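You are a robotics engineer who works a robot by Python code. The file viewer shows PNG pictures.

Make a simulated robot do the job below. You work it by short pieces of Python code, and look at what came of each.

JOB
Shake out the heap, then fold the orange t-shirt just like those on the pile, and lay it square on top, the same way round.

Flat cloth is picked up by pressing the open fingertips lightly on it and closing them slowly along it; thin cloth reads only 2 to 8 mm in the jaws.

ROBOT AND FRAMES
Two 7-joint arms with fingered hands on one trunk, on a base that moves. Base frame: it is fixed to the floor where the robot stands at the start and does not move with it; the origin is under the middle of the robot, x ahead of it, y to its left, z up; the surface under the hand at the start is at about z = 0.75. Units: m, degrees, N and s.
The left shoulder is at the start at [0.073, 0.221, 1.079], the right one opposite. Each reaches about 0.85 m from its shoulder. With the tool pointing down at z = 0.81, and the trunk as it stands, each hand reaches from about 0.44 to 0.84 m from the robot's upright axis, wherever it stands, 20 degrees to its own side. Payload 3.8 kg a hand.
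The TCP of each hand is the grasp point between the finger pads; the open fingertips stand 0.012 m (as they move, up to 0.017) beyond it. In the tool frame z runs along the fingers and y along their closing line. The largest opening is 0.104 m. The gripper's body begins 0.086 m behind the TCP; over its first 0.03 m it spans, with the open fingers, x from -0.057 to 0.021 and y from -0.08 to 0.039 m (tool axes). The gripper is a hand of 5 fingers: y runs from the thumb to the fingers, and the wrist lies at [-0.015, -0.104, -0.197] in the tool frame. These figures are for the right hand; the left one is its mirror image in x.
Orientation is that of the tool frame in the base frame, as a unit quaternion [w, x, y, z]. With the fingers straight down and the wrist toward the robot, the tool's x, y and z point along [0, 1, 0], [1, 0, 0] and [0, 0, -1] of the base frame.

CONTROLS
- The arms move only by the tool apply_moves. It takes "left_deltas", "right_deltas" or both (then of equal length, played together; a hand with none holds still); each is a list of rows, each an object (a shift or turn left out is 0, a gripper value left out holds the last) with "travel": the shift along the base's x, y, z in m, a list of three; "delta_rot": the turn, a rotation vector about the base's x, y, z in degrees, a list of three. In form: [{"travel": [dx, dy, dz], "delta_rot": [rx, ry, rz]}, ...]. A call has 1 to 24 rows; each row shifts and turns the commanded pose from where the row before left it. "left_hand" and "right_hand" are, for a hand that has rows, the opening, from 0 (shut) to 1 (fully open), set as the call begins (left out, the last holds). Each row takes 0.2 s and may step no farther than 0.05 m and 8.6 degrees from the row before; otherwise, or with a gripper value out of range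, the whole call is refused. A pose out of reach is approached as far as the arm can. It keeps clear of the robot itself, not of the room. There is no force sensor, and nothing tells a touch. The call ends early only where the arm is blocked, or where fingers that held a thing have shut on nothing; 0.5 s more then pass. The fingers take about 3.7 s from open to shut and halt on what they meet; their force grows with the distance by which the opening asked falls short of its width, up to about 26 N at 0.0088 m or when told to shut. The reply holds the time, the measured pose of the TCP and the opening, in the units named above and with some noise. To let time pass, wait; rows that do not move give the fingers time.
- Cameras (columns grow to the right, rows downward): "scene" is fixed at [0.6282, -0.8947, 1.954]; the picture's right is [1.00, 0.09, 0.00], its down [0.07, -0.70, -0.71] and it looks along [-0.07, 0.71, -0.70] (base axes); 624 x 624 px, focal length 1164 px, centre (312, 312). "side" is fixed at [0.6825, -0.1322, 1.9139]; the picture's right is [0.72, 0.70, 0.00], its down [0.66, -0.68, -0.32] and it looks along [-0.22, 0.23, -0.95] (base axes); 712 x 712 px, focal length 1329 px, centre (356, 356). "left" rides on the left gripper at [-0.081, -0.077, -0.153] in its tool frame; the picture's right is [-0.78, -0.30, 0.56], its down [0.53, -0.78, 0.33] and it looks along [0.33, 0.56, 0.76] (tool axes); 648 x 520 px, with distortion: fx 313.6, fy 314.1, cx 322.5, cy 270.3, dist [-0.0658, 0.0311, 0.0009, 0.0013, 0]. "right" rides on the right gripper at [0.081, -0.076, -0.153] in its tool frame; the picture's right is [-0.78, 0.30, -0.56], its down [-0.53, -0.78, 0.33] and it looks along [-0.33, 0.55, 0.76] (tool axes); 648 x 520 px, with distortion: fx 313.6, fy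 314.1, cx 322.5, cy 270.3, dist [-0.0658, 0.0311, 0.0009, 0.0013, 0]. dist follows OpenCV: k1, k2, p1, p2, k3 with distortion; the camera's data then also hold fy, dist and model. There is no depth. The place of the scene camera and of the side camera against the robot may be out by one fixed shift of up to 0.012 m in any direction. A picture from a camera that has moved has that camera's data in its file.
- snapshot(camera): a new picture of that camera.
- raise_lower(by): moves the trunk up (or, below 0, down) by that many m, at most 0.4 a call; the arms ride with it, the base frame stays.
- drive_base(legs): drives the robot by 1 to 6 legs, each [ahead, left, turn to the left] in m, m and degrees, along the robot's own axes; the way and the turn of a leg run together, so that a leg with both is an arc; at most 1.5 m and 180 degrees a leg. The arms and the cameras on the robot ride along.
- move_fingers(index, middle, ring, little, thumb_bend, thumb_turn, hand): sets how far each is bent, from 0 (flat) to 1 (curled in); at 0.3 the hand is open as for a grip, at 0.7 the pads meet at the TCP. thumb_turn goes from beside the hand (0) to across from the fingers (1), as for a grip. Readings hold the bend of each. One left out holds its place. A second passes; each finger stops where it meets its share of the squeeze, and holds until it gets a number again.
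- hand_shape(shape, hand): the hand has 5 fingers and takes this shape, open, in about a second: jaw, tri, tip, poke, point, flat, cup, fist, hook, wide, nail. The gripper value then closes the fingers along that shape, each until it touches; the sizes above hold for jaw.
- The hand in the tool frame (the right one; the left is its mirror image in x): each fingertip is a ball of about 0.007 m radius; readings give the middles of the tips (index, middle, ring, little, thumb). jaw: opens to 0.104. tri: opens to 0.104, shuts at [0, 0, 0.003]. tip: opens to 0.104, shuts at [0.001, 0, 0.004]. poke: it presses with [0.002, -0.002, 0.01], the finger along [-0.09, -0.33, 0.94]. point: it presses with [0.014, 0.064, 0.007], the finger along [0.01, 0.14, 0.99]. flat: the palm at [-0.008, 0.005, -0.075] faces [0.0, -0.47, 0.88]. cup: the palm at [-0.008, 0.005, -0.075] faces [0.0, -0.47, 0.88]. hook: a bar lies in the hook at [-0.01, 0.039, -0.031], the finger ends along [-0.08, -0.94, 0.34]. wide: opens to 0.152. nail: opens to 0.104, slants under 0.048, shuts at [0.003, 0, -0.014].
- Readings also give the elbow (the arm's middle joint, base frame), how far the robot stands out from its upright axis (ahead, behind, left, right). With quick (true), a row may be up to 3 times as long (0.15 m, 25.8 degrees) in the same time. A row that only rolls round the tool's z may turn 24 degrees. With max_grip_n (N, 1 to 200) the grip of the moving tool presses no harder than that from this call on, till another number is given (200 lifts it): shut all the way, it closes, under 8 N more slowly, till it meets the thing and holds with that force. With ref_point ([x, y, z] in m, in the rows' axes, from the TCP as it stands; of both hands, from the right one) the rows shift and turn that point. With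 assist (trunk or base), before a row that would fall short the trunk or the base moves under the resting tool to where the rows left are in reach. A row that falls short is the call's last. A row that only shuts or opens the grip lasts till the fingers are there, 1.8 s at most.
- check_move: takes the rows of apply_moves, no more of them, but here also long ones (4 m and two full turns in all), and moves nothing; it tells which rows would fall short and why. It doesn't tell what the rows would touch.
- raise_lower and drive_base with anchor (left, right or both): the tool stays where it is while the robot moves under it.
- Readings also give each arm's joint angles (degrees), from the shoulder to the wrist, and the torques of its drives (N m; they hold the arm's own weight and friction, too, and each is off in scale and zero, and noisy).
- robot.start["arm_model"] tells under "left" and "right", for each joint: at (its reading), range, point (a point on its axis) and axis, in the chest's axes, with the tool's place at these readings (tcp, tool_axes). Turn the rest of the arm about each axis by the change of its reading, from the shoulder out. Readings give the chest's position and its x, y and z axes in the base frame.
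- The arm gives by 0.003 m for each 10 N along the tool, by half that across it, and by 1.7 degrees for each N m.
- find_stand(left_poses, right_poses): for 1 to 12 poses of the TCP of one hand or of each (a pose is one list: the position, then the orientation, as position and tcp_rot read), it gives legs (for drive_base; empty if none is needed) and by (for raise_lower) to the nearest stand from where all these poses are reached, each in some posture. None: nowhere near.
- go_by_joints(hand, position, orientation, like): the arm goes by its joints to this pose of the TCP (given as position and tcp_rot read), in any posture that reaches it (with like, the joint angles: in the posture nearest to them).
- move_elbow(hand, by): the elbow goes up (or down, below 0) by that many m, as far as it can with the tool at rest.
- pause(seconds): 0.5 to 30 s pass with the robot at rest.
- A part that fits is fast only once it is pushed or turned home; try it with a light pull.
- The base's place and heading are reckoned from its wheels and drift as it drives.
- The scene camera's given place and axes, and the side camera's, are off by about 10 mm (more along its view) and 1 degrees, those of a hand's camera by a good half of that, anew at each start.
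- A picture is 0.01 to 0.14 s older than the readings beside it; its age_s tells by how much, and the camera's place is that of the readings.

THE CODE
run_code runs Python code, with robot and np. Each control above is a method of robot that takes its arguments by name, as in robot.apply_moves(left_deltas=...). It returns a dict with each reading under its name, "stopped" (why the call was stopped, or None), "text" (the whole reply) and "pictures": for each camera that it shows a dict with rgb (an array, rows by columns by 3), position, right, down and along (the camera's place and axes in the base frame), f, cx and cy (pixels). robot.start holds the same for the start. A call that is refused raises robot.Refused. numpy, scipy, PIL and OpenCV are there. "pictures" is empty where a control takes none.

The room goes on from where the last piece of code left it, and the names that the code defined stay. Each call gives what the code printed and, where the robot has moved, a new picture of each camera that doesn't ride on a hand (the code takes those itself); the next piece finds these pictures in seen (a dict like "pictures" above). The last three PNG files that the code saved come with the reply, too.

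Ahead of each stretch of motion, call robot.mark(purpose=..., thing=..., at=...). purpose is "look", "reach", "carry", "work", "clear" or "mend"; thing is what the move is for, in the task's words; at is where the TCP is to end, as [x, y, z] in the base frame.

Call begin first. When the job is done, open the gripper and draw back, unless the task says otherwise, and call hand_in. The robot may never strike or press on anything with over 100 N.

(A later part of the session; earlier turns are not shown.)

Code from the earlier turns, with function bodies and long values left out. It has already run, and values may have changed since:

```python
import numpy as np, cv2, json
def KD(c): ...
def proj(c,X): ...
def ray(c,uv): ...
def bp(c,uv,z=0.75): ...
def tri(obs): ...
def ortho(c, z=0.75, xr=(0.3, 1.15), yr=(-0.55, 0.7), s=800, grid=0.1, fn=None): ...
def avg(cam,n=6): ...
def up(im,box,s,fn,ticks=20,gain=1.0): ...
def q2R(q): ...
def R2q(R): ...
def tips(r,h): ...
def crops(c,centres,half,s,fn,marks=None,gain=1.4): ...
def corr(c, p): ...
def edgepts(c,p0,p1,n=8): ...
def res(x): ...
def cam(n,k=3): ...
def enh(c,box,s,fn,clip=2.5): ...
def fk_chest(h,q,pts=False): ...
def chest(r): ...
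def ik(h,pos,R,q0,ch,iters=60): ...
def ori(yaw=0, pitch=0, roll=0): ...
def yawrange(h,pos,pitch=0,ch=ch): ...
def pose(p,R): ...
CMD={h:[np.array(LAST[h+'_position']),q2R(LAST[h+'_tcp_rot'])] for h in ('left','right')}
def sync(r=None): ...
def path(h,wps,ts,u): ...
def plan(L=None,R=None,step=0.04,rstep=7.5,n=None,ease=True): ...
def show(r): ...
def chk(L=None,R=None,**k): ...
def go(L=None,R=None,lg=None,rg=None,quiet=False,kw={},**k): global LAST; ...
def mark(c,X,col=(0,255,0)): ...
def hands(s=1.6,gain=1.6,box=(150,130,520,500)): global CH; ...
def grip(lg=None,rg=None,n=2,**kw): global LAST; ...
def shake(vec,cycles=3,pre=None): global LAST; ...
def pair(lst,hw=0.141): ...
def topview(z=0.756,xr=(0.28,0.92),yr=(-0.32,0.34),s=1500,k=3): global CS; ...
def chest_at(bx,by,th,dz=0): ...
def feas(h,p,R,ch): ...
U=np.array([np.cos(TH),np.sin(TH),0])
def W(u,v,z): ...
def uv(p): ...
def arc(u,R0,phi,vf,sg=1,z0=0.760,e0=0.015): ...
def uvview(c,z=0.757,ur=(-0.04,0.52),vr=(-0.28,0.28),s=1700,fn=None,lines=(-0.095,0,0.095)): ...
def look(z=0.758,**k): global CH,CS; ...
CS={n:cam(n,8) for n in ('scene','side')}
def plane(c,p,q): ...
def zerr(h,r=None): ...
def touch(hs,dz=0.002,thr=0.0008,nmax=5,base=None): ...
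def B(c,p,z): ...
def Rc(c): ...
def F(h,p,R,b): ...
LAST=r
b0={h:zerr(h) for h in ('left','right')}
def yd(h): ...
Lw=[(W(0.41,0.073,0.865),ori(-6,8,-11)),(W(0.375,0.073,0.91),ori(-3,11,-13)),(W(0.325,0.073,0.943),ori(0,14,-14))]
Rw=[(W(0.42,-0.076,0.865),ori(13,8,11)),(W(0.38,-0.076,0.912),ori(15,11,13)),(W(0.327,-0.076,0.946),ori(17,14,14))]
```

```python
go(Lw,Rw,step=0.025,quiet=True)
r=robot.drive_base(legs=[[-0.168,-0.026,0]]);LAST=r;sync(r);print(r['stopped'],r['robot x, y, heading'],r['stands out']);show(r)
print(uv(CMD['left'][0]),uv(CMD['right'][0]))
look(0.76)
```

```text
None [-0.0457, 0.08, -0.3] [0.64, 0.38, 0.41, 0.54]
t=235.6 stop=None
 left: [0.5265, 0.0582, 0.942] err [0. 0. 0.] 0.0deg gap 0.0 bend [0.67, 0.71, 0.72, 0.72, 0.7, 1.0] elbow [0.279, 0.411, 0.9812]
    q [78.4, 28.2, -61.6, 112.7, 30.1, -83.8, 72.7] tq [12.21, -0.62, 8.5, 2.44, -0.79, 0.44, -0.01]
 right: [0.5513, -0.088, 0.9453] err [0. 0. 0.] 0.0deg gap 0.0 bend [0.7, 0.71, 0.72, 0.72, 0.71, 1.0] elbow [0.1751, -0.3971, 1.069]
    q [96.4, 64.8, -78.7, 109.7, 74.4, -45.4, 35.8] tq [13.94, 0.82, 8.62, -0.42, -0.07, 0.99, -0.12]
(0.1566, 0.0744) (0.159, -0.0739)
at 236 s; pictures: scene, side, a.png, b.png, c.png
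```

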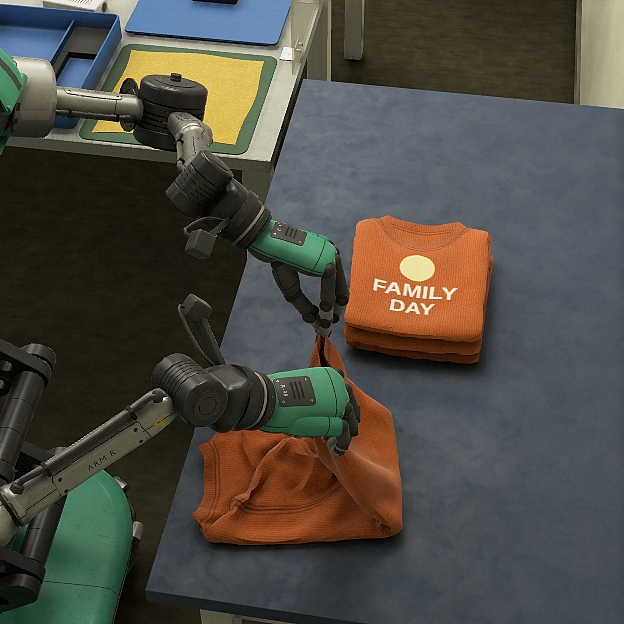

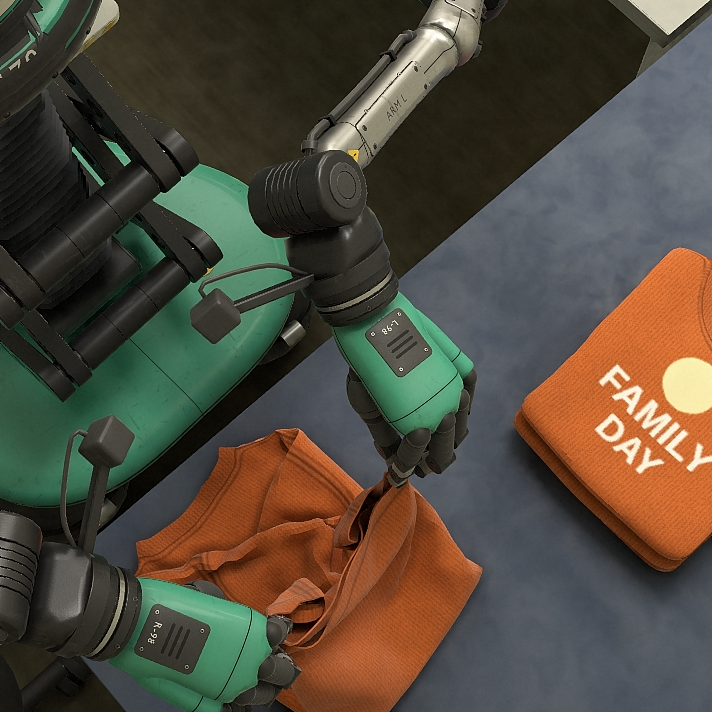

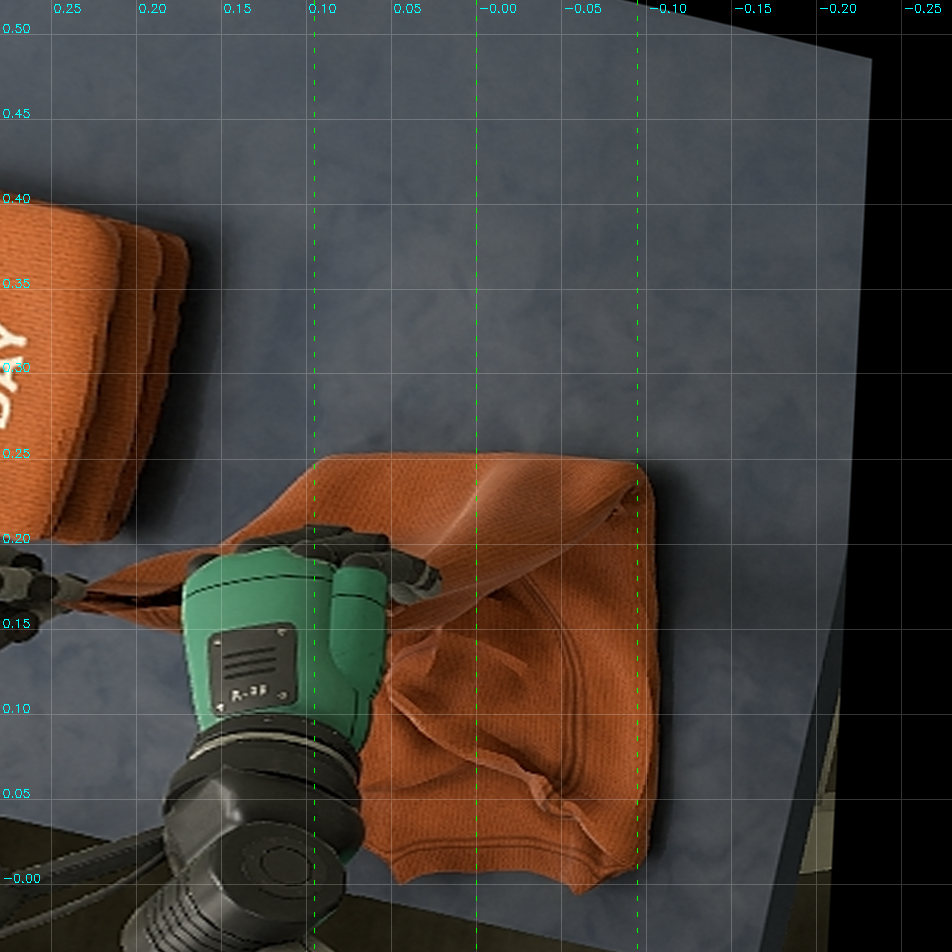

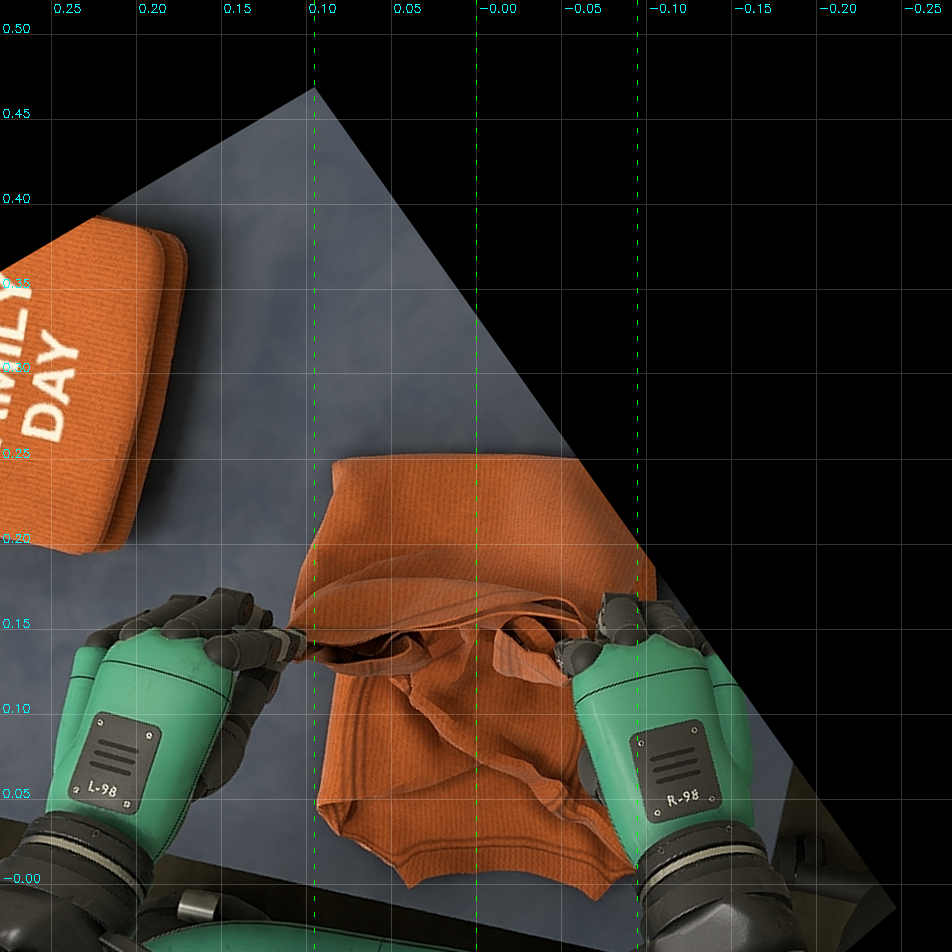

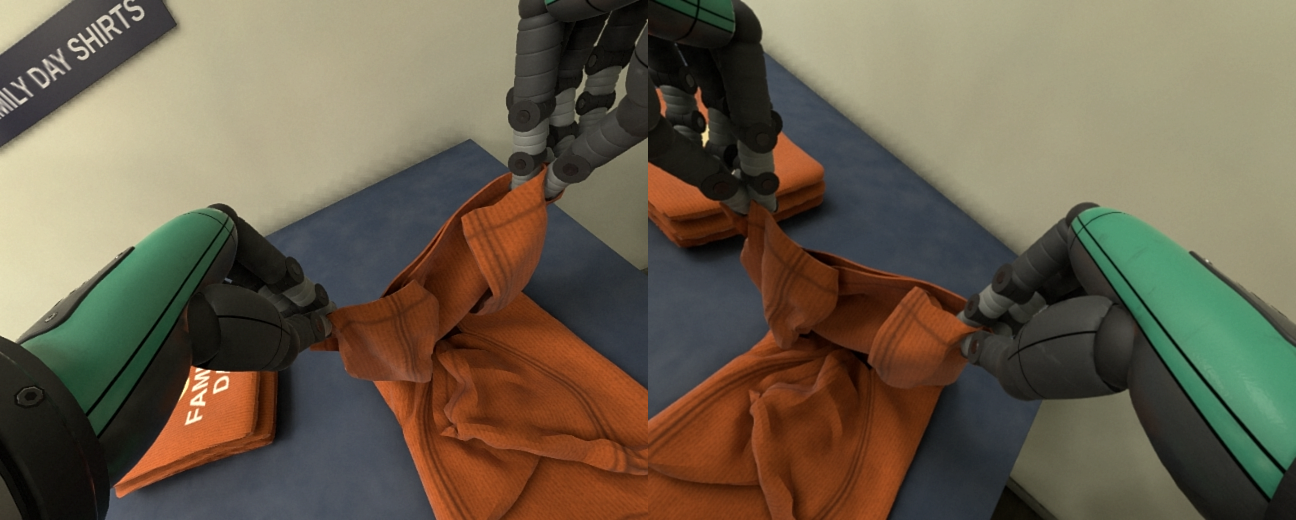

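```python
Lw=[(W(0.105,0.076,0.918),ori(2,19,-14)),(W(0.062,0.076,0.872),ori(3,25,-14)),(W(0.034,0.076,0.83),ori(4,30,-14)),(W(0.02,0.075,0.80),ori(4,33,-14))]
Rw=[(W(0.102,-0.080,0.92),ori(16,19,14)),(W(0.057,-0.083,0.873),ori(15,25,14)),(W(0.028,-0.085,0.83),ori(14,30,14)),(W(0.013,-0.086,0.80),ori(14,33,14))]
r=chk(Lw,Rw);assert 'every row is in reach' in r['text']
go(Lw,Rw,step=0.022)
look(0.765)
```

```text
6 rows: every row is in reach
left fingertips at the last pose, as now bent (base frame): [[0.398, 0.032, 0.801], [0.395, 0.047, 0.796], [0.392, 0.065, 0.795], [0.388, 0.083, 0.803], [0.391, 0.038, 0.799]]
right fingertips at the last pose, as now bent (base frame): [[0.409, -0.115, 0.799], [0.416, -0.133, 0.796], [0.419, -0.147, 0.794], [0.419, -0.164, 0.803], [0.405, -0.125, 0.795]]
t=238.4 stop=None
 left: [0.3906, 0.0379, 0.8009] err [-0.8 -0.3  0.9] 0.3deg gap 0.0 bend [0.67, 0.71, 0.72, 0.72, 0.7, 1.0] elbow [0.2257, 0.4153, 0.8979]
    q [60.6, 29.6, -93.4, 128.8, -25.2, -92.3, 98.5] tq [7.77, -0.83, 6.48, 4.45, -1.08, 0.04, 0.0]
 right: [0.4082, -0.1219, 0.7998] err [-0.7  0.1 -0.2] 0.3deg gap 0.0 bend [0.7, 0.71, 0.72, 0.72, 0.72, 1.0] elbow [0.0431, -0.4382, 1.0631]
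    q [68.1, 91.0, -95.3, 135.8, -43.5, -25.7, 126.0] tq [6.48, 3.73, 5.95, 2.1, -0.39, -0.29, -0.05]
at 238 s; pictures: scene, side, a.png, b.png, c.png
```

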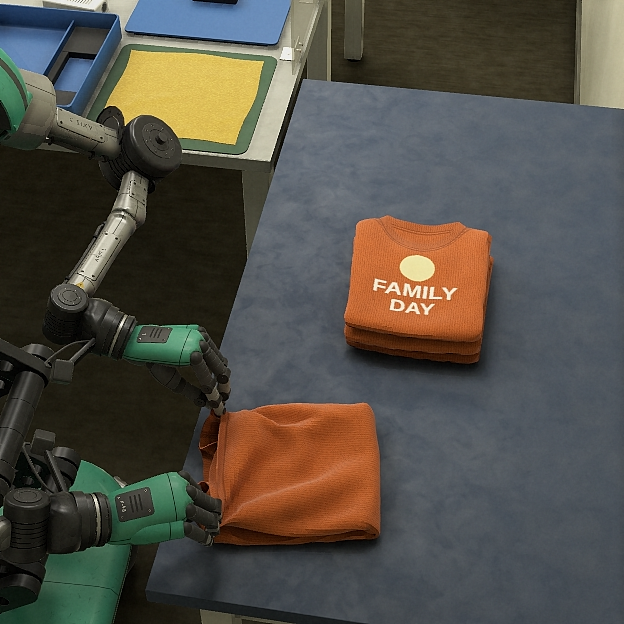

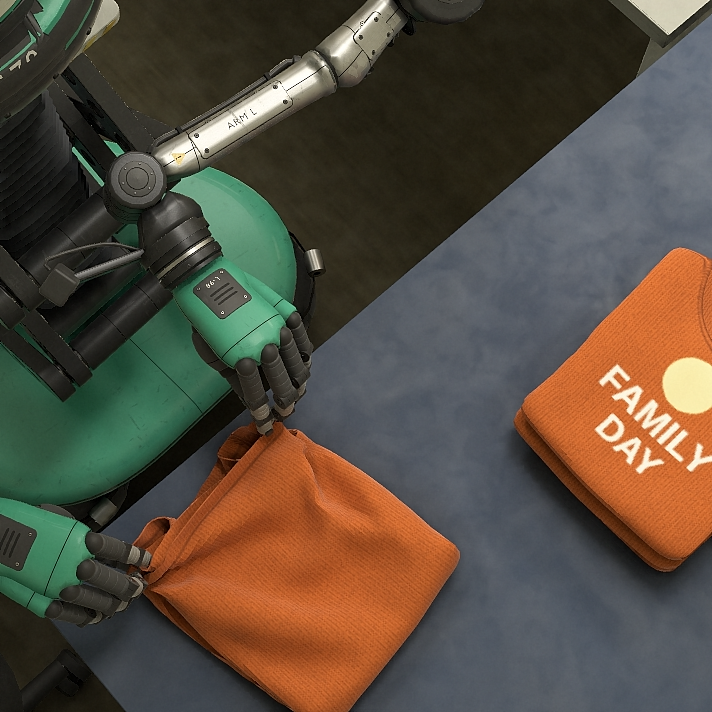

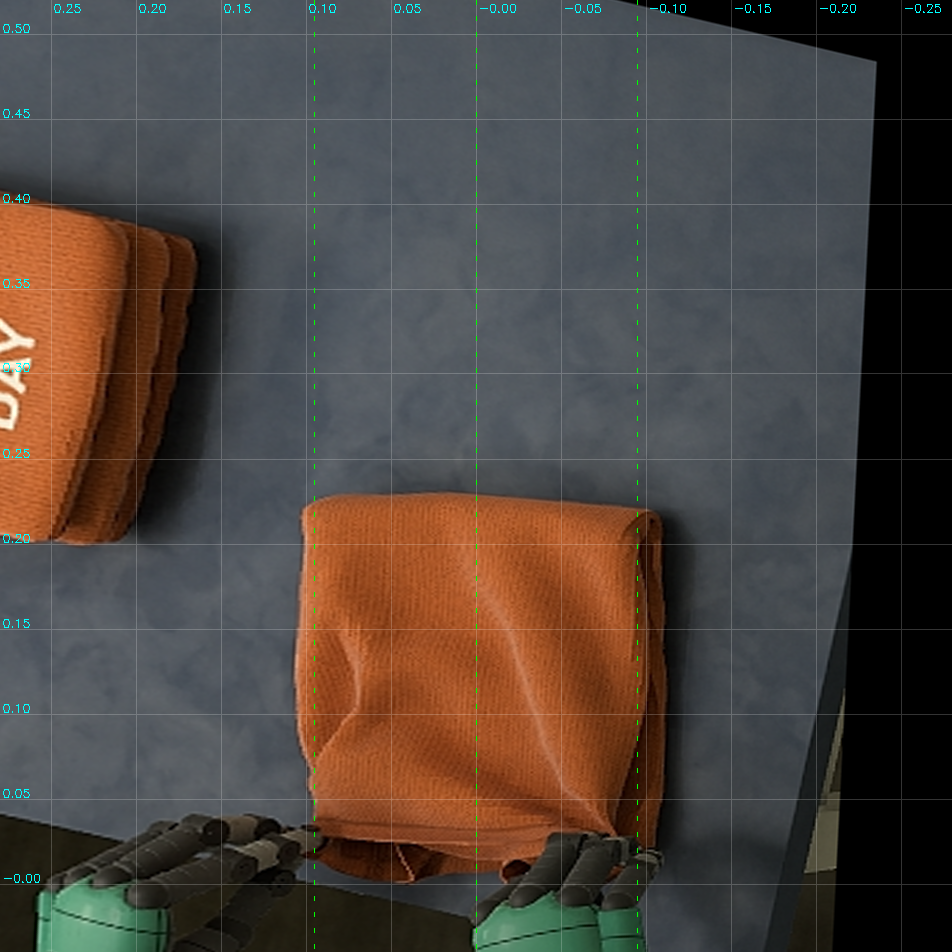

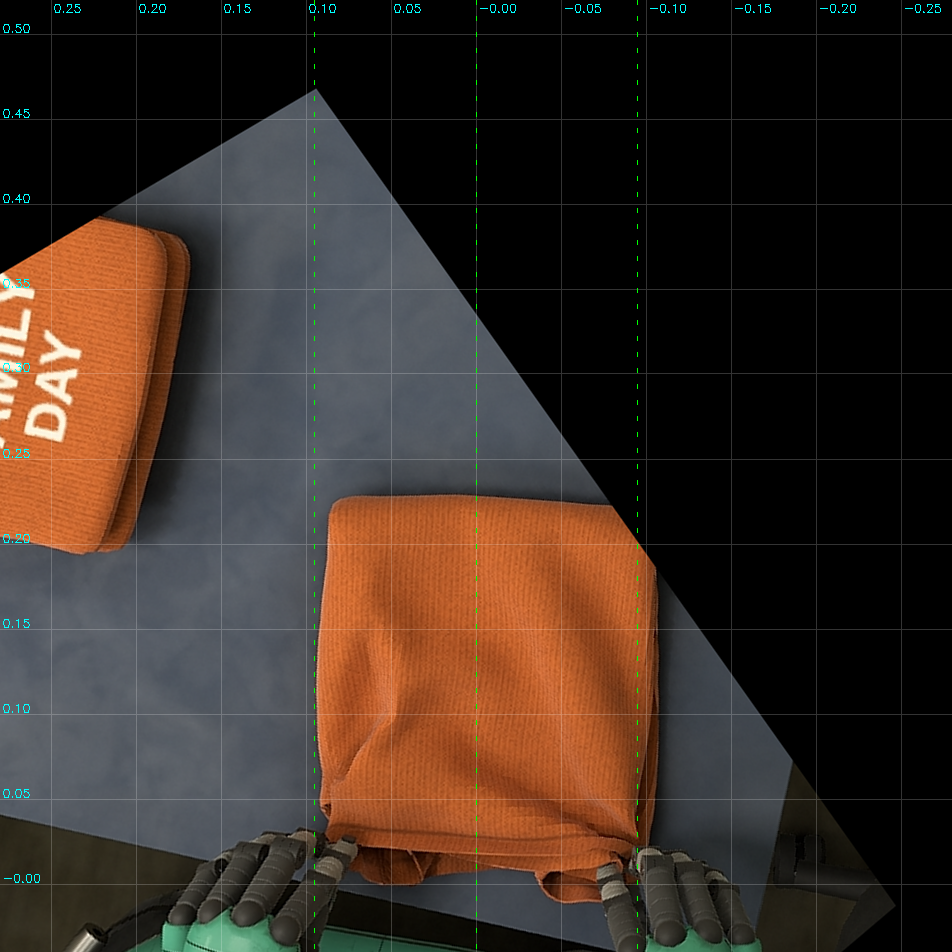

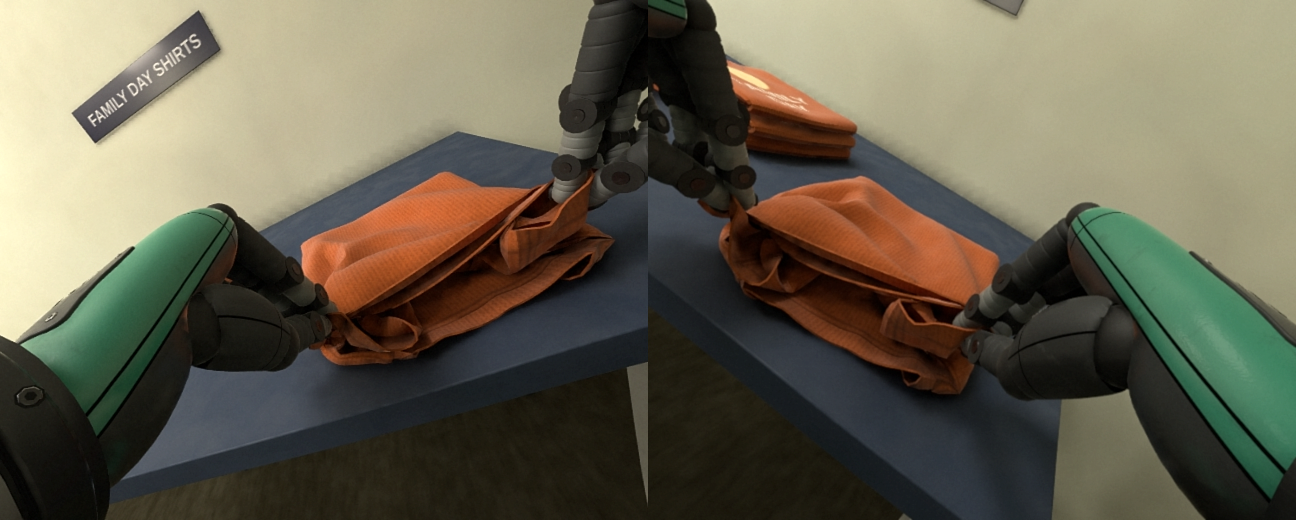

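```python
go([(W(0.008,0.075,0.784),ori(4,35,-13))],[(W(0.003,-0.086,0.784),ori(14,35,13))],n=3,quiet=True)
Lw=[(W(-0.006,0.078,0.793),ori(4,35,-13)),(W(-0.014,0.080,0.815),ori(4,32,-13)),(W(0.0,0.085,0.86),ori(2,24,-12))]
Rw=[(W(-0.011,-0.089,0.793),ori(14,35,13)),(W(-0.019,-0.091,0.815),ori(15,32,13)),(W(0.0,-0.096,0.86),ori(18,24,12))]
r=chk(Lw,Rw);assert 'every row is in reach' in r['text']
robot.mark(purpose='clear',thing='hem of the orange t-shirt',at=[float(x) for x in Rw[-1][0]])
grip(0.22,0.22,n=3)
go(Lw,Rw,step=0.018)
look(0.768)
```

```text
3 rows: every row is in reach
left fingertips at the last pose, as now bent (base frame): [[0.376, 0.039, 0.859], [0.372, 0.054, 0.855], [0.37, 0.072, 0.855], [0.368, 0.09, 0.864], [0.37, 0.045, 0.859]]
right fingertips at the last pose, as now bent (base frame): [[0.398, -0.127, 0.859], [0.405, -0.144, 0.856], [0.408, -0.159, 0.854], [0.411, -0.175, 0.864], [0.393, -0.138, 0.856]]
t=241.0 stop=None
 left: [0.3792, 0.0363, 0.7844] err [-0.4 -0.   0.4] 0.0deg gap 0.0229 bend [0.61, 0.61, 0.61, 0.62, 0.61, 1.0] elbow [0.2189, 0.4089, 0.8871]
    q [58.4, 28.3, -96.4, 126.9, -30.8, -93.8, 99.8] tq [7.27, -1.32, 5.87, 4.71, -1.21, -0.03, 0.02]
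 right: [0.3979, -0.1236, 0.7847] err [-1.1 -0.   0.7] 0.1deg gap 0.0239 bend [0.61, 0.61, 0.62, 0.61, 0.61, 1.0] elbow [0.0439, -0.4372, 1.0588]
    q [65.4, 90.3, -97.7, 135.1, -54.6, -30.1, 132.5] tq [6.73, 4.28, 5.68, 2.59, -0.41, -0.58, -0.04]
t=242.4 stop=None
 left: [0.3691, 0.0458, 0.8605] err [-1.   0.8  0.5] 0.1deg gap 0.0229 bend [0.62, 0.61, 0.61, 0.62, 0.61, 1.0] elbow [0.237, 0.4109, 0.909]
    q [62.4, 28.7, -81.2, 138.6, -6.8, -100.9, 88.4] tq [8.24, -1.49, 6.1, 3.79, -1.12, 0.12, -0.02]
 right: [0.3968, -0.1333, 0.8594] err [-0.7  0.6 -0.6] 0.2deg gap 0.0238 bend [0.61, 0.61, 0.62, 0.61, 0.61, 1.0] elbow [0.0159, -0.436, 1.115]
    q [50.0, 101.4, -60.6, 142.3, 15.1, -17.0, 81.5] tq [6.99, 6.1, 6.06, 0.74, -0.33, 0.4, 0.01]
at 243 s; pictures: scene, side, a.png, b.png, c.png
```

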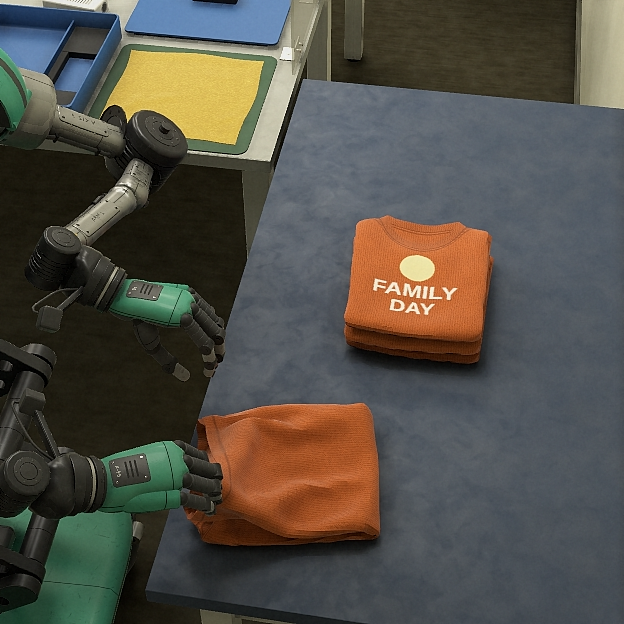

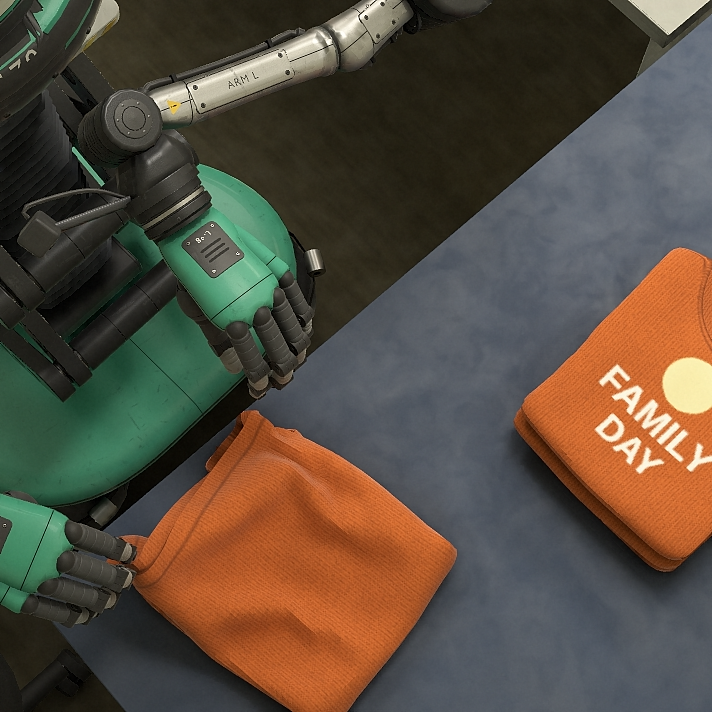

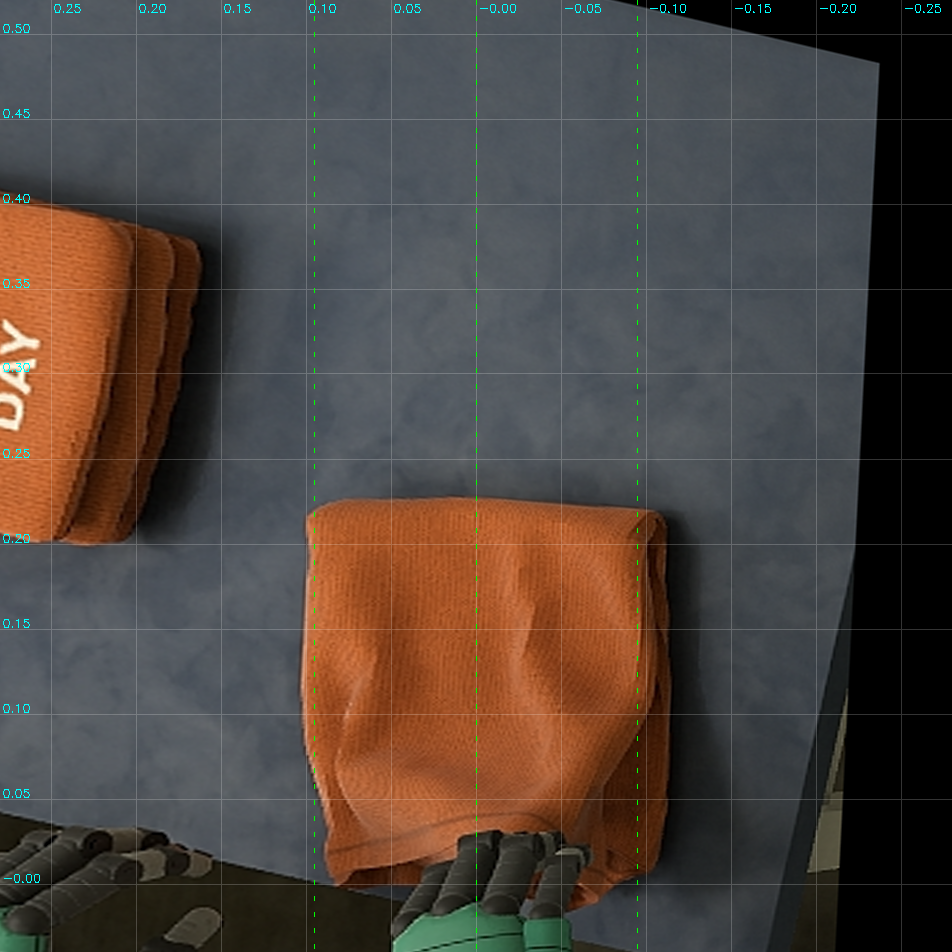

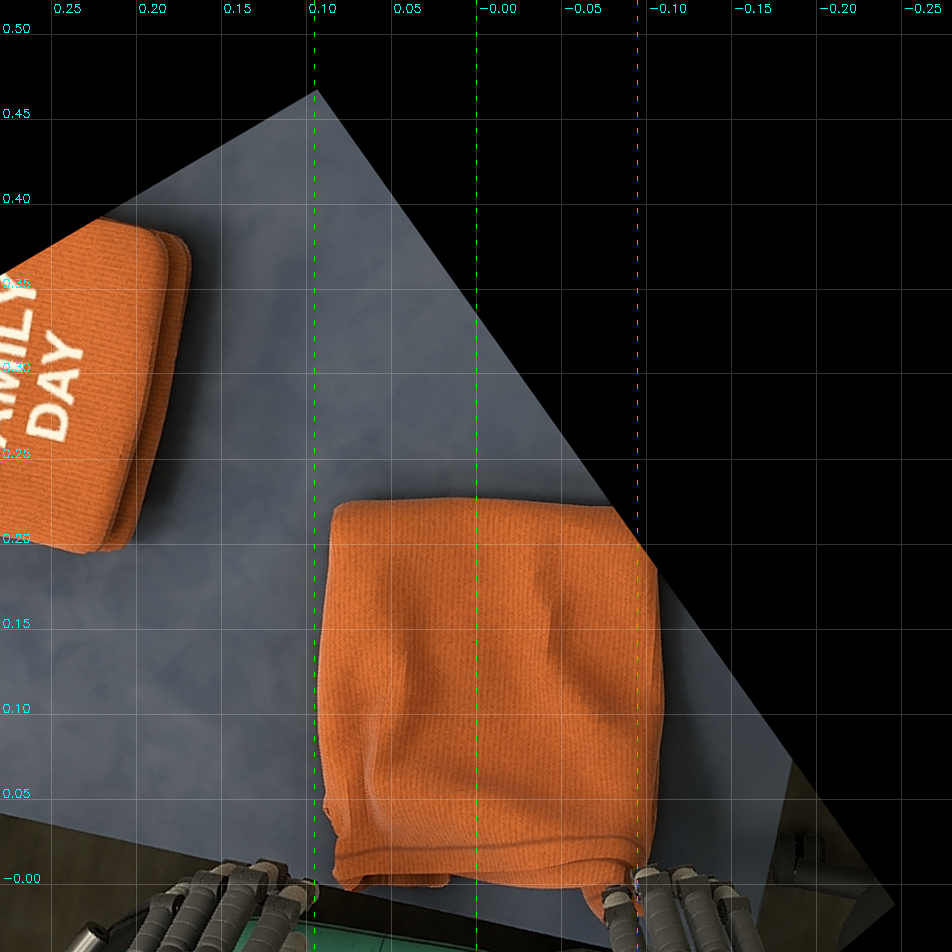

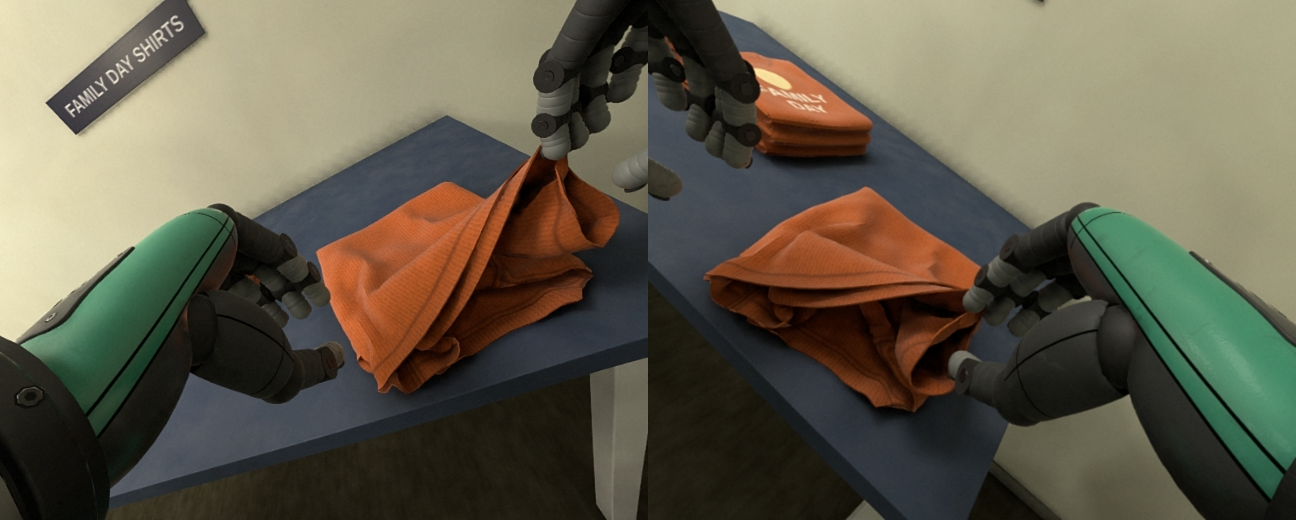

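```python
CH={h:cam(h,4) for h in ('left','right')}
up(CH['left']['rgb'],(470,60,648,280),4.4,'a.png',gain=1.8)
up(CH['right']['rgb'],(230,230,410,420),5,'b.png',gain=1.8)
up(CS['side']['rgb'],(60,500,200,640),6.5,'c.png',gain=1.4)
print(LAST['right_fingertips'])
```

```text
[[0.0057, 0.0185, 0.0041], [-0.0107, 0.0192, 0.004], [-0.0277, 0.0187, 0.0003], [-0.0427, 0.021, -0.0124], [0.0001, -0.0197, 0.0035]]
at 243 s; pictures: a.png, b.png, c.png
```

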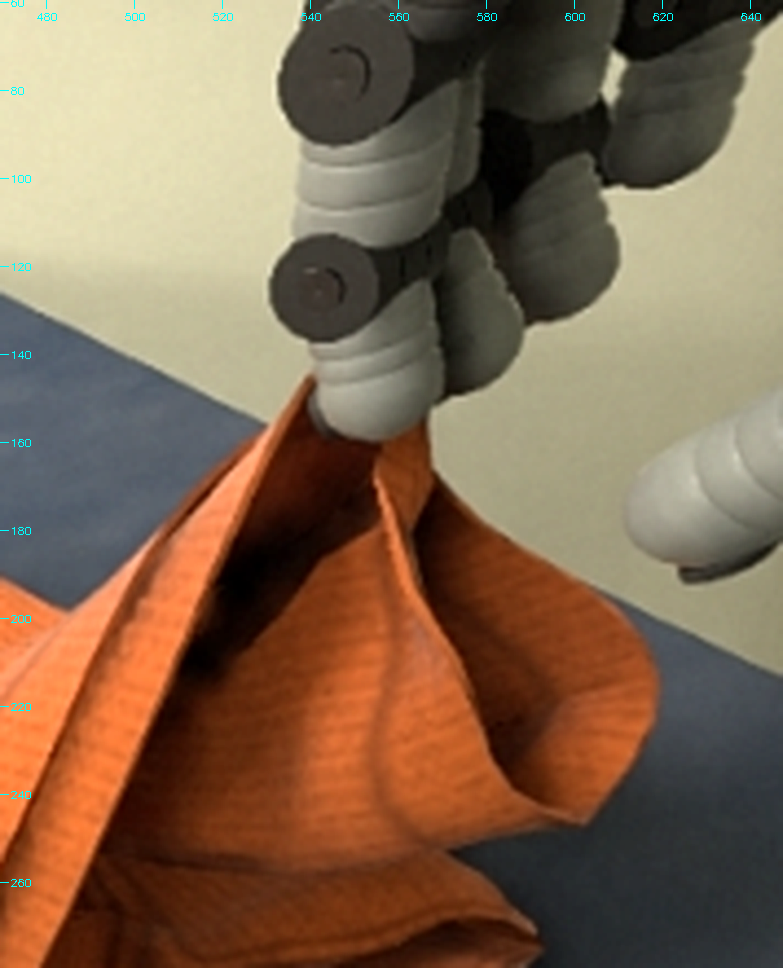

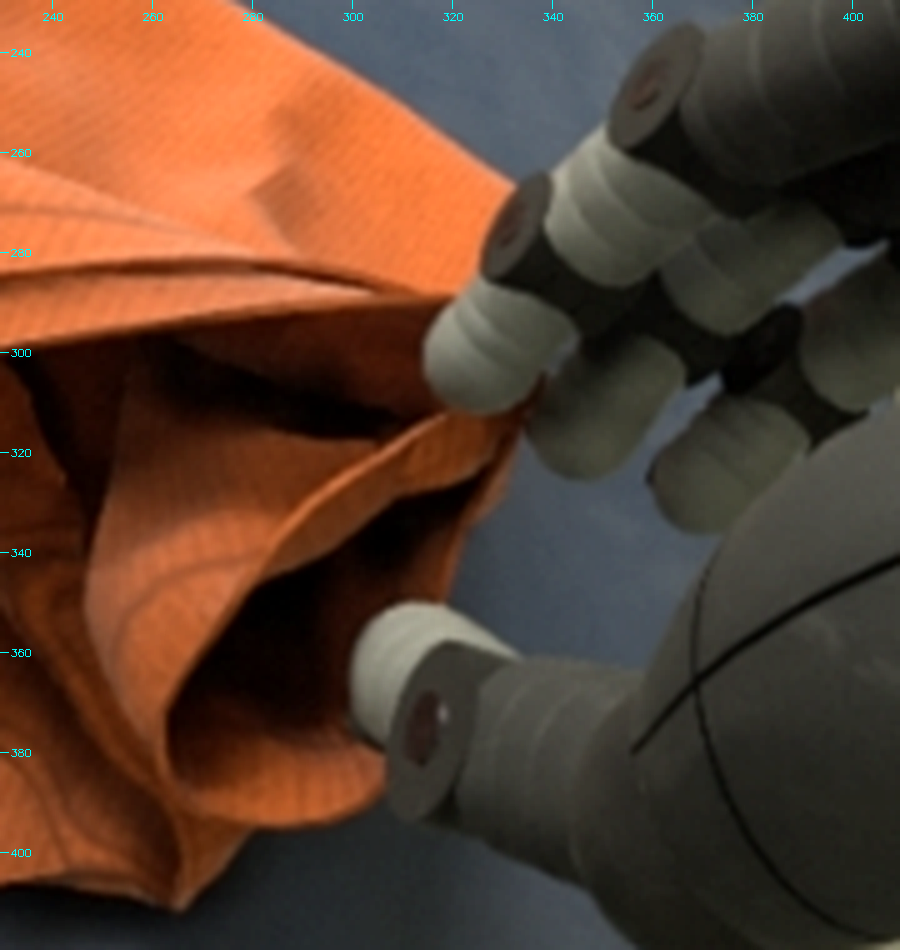

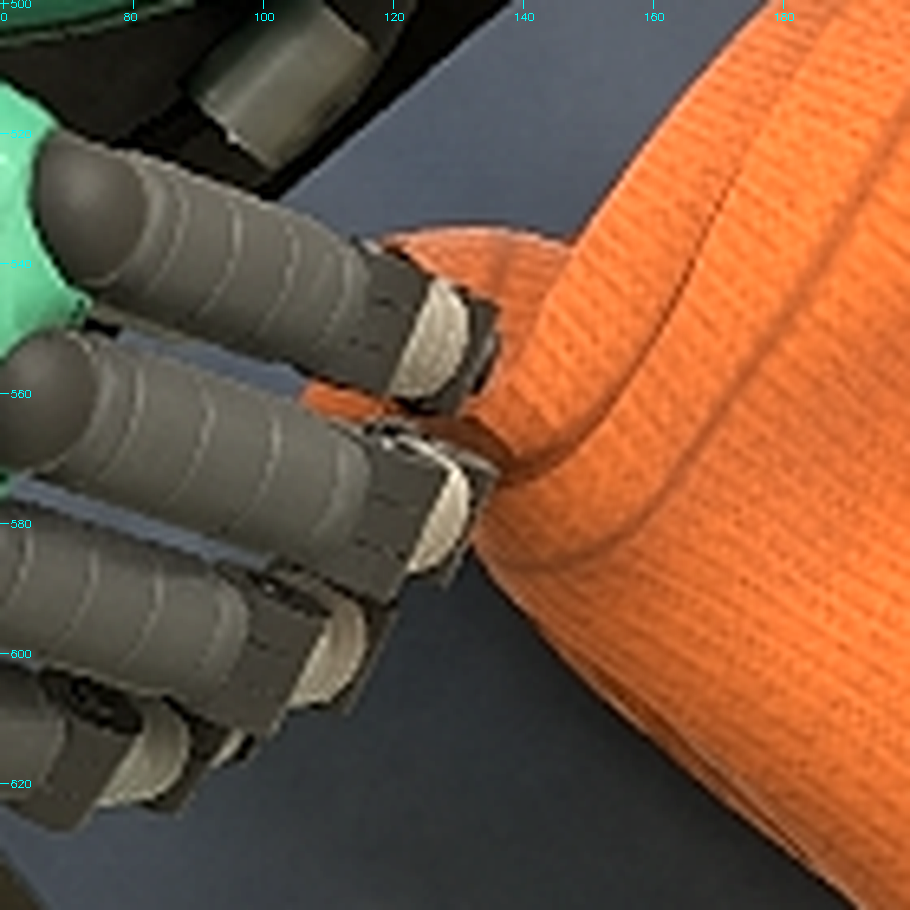

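```python
Rw=[(W(-0.012,-0.094,0.825),ori(16,27,12)),(W(-0.021,-0.093,0.785),ori(15,28,10))]
r=chk(None,Rw);assert 'every row is in reach' in r['text']
robot.mark(purpose='mend',thing='hem corner caught between two fingers',at=[float(x) for x in Rw[-1][0]])
go(None,Rw,step=0.018,quiet=True)
LAST=robot.move_fingers(hand='right',index=0.60,middle=0.76,ring=0.76,little=0.76,thumb_bend=0.5);show(LAST)
print([uv(t)+(round(float(t[2]),4),) for t in tips(LAST,'right')])
CH={h:cam(h,3) for h in ('left','right')}
up(CH['left']['rgb'],(330,100,648,420),2.8,'a.png',gain=1.6)
up(CH['right']['rgb'],(150,180,450,440),3,'b.png',gain=1.6)
```

```text
2 rows: every row is in reach
right fingertips at the last pose, as now bent (base frame): [[0.392, -0.123, 0.792], [0.397, -0.139, 0.789], [0.401, -0.156, 0.79], [0.403, -0.172, 0.799], [0.36, -0.138, 0.773]]
t=245.5 stop=None
 left: [0.369, 0.0453, 0.8606] err [-1.1  0.3  0.6] 0.2deg gap 0.0229 bend [0.62, 0.61, 0.61, 0.62, 0.61, 1.0] elbow [0.237, 0.4109, 0.909]
    q [62.4, 28.6, -81.4, 138.5, -7.1, -101.0, 88.4] tq [7.86, -0.91, 6.19, 3.8, -1.05, 0.18, 0.01]
 right: [0.3757, -0.1344, 0.7857] err [-0.6 -0.3  0.7] 0.2deg gap 0.0387 bend [0.61, 0.76, 0.76, 0.76, 0.58, 1.0] elbow [0.026, -0.439, 1.078]
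    q [59.8, 95.3, -90.3, 140.3, -36.5, -27.2, 116.2] tq [5.81, 4.75, 5.45, 2.37, -0.41, -0.19, -0.08]
[(-0.0047, -0.085, 0.7918), (-0.0278, -0.1049, 0.7877), (-0.0263, -0.1214, 0.7896), (-0.0255, -0.1337, 0.7971), (-0.0496, -0.0978, 0.767)]
at 246 s; pictures: scene, side, a.png, b.png
```

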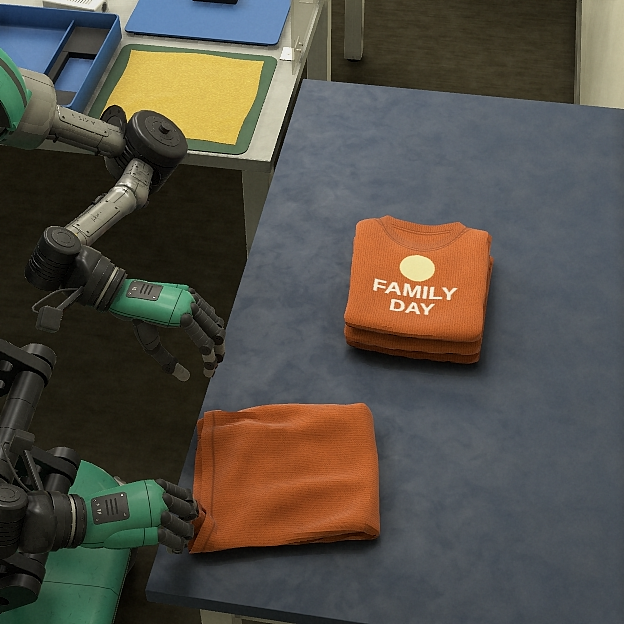

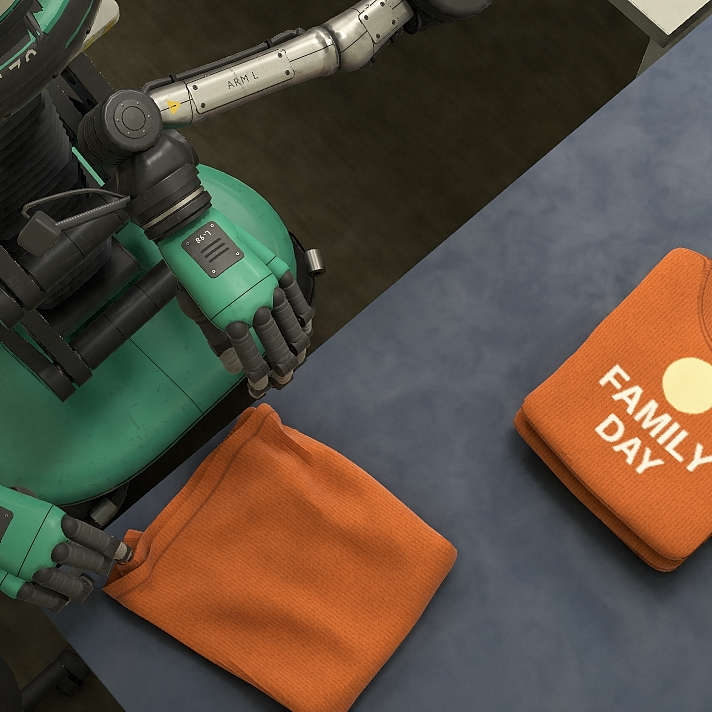

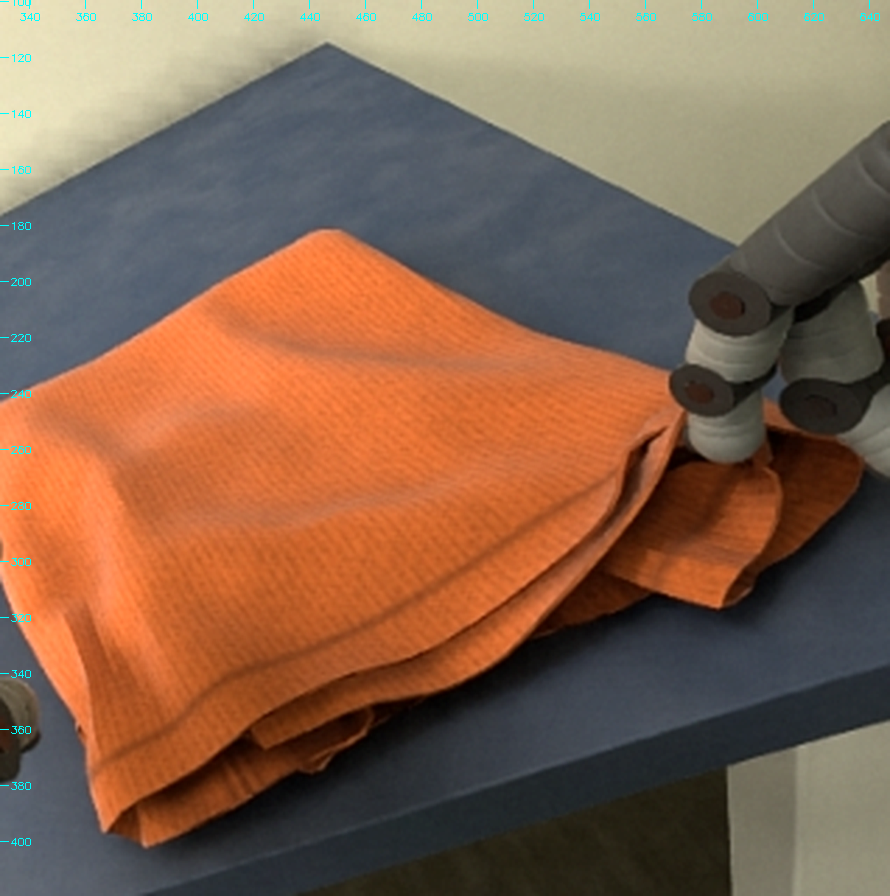

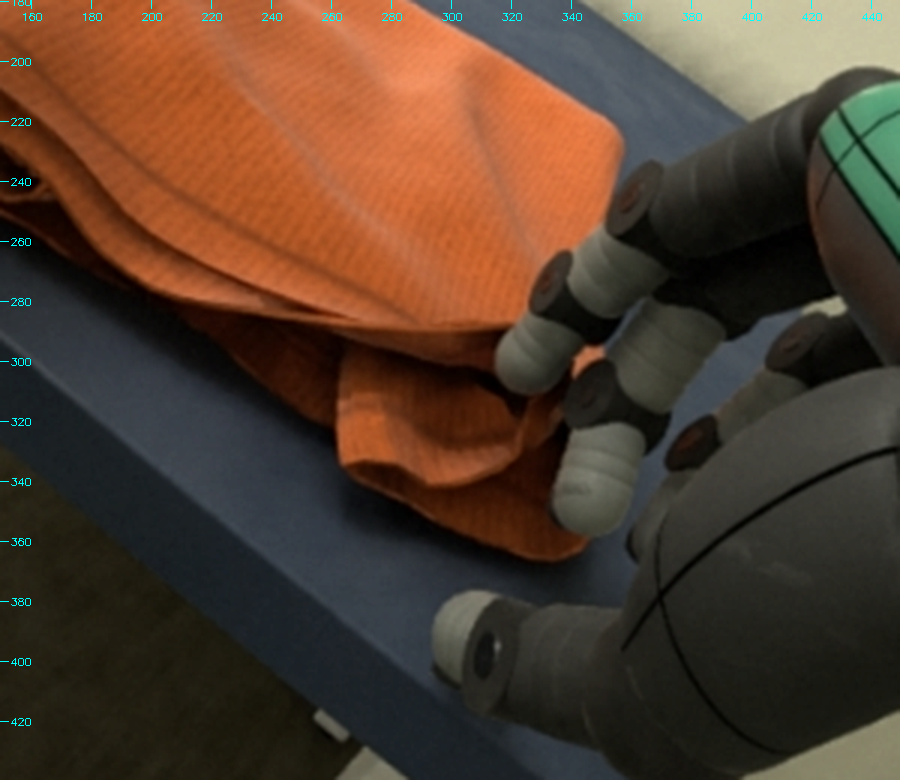

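```python
Rw=[(W(-0.028,-0.091,0.795),ori(15,28,10)),(W(-0.026,-0.093,0.82),ori(17,27,11)),(W(0.0,-0.096,0.85),ori(20,24,12))]
r=chk(None,Rw);assert 'every row is in reach' in r['text']
robot.mark(purpose='clear',thing='hem of the orange t-shirt',at=[float(x) for x in Rw[-1][0]])
go(None,Rw,step=0.015)
look(0.768,ur=(-0.08,0.30),vr=(-0.19,0.19),s=2500)
```

```text
2 rows: every row is in reach
right fingertips at the last pose, as now bent (base frame): [[0.412, -0.121, 0.856], [0.395, -0.147, 0.853], [0.4, -0.162, 0.853], [0.405, -0.174, 0.86], [0.37, -0.145, 0.833]]
t=247.1 stop=None
 left: [0.3692, 0.0453, 0.8604] err [-0.9  0.3  0.4] 0.2deg gap 0.0229 bend [0.62, 0.61, 0.61, 0.62, 0.61, 1.0] elbow [0.237, 0.4109, 0.909]
    q [62.4, 28.6, -81.4, 138.5, -7.1, -101.0, 88.4] tq [7.92, -0.88, 6.37, 3.91, -1.0, 0.25, 0.01]
 right: [0.3971, -0.1338, 0.85] err [-0.4  0.1  0. ] 0.3deg gap 0.0387 bend [0.61, 0.76, 0.76, 0.76, 0.58, 1.0] elbow [0.021, -0.4361, 1.1149]
    q [45.3, 100.9, -57.8, 140.3, 12.4, -13.5, 82.8] tq [6.77, 6.12, 5.75, 0.81, -0.26, 0.39, -0.01]
at 247 s; pictures: scene, side, a.png, b.png, c.png
```

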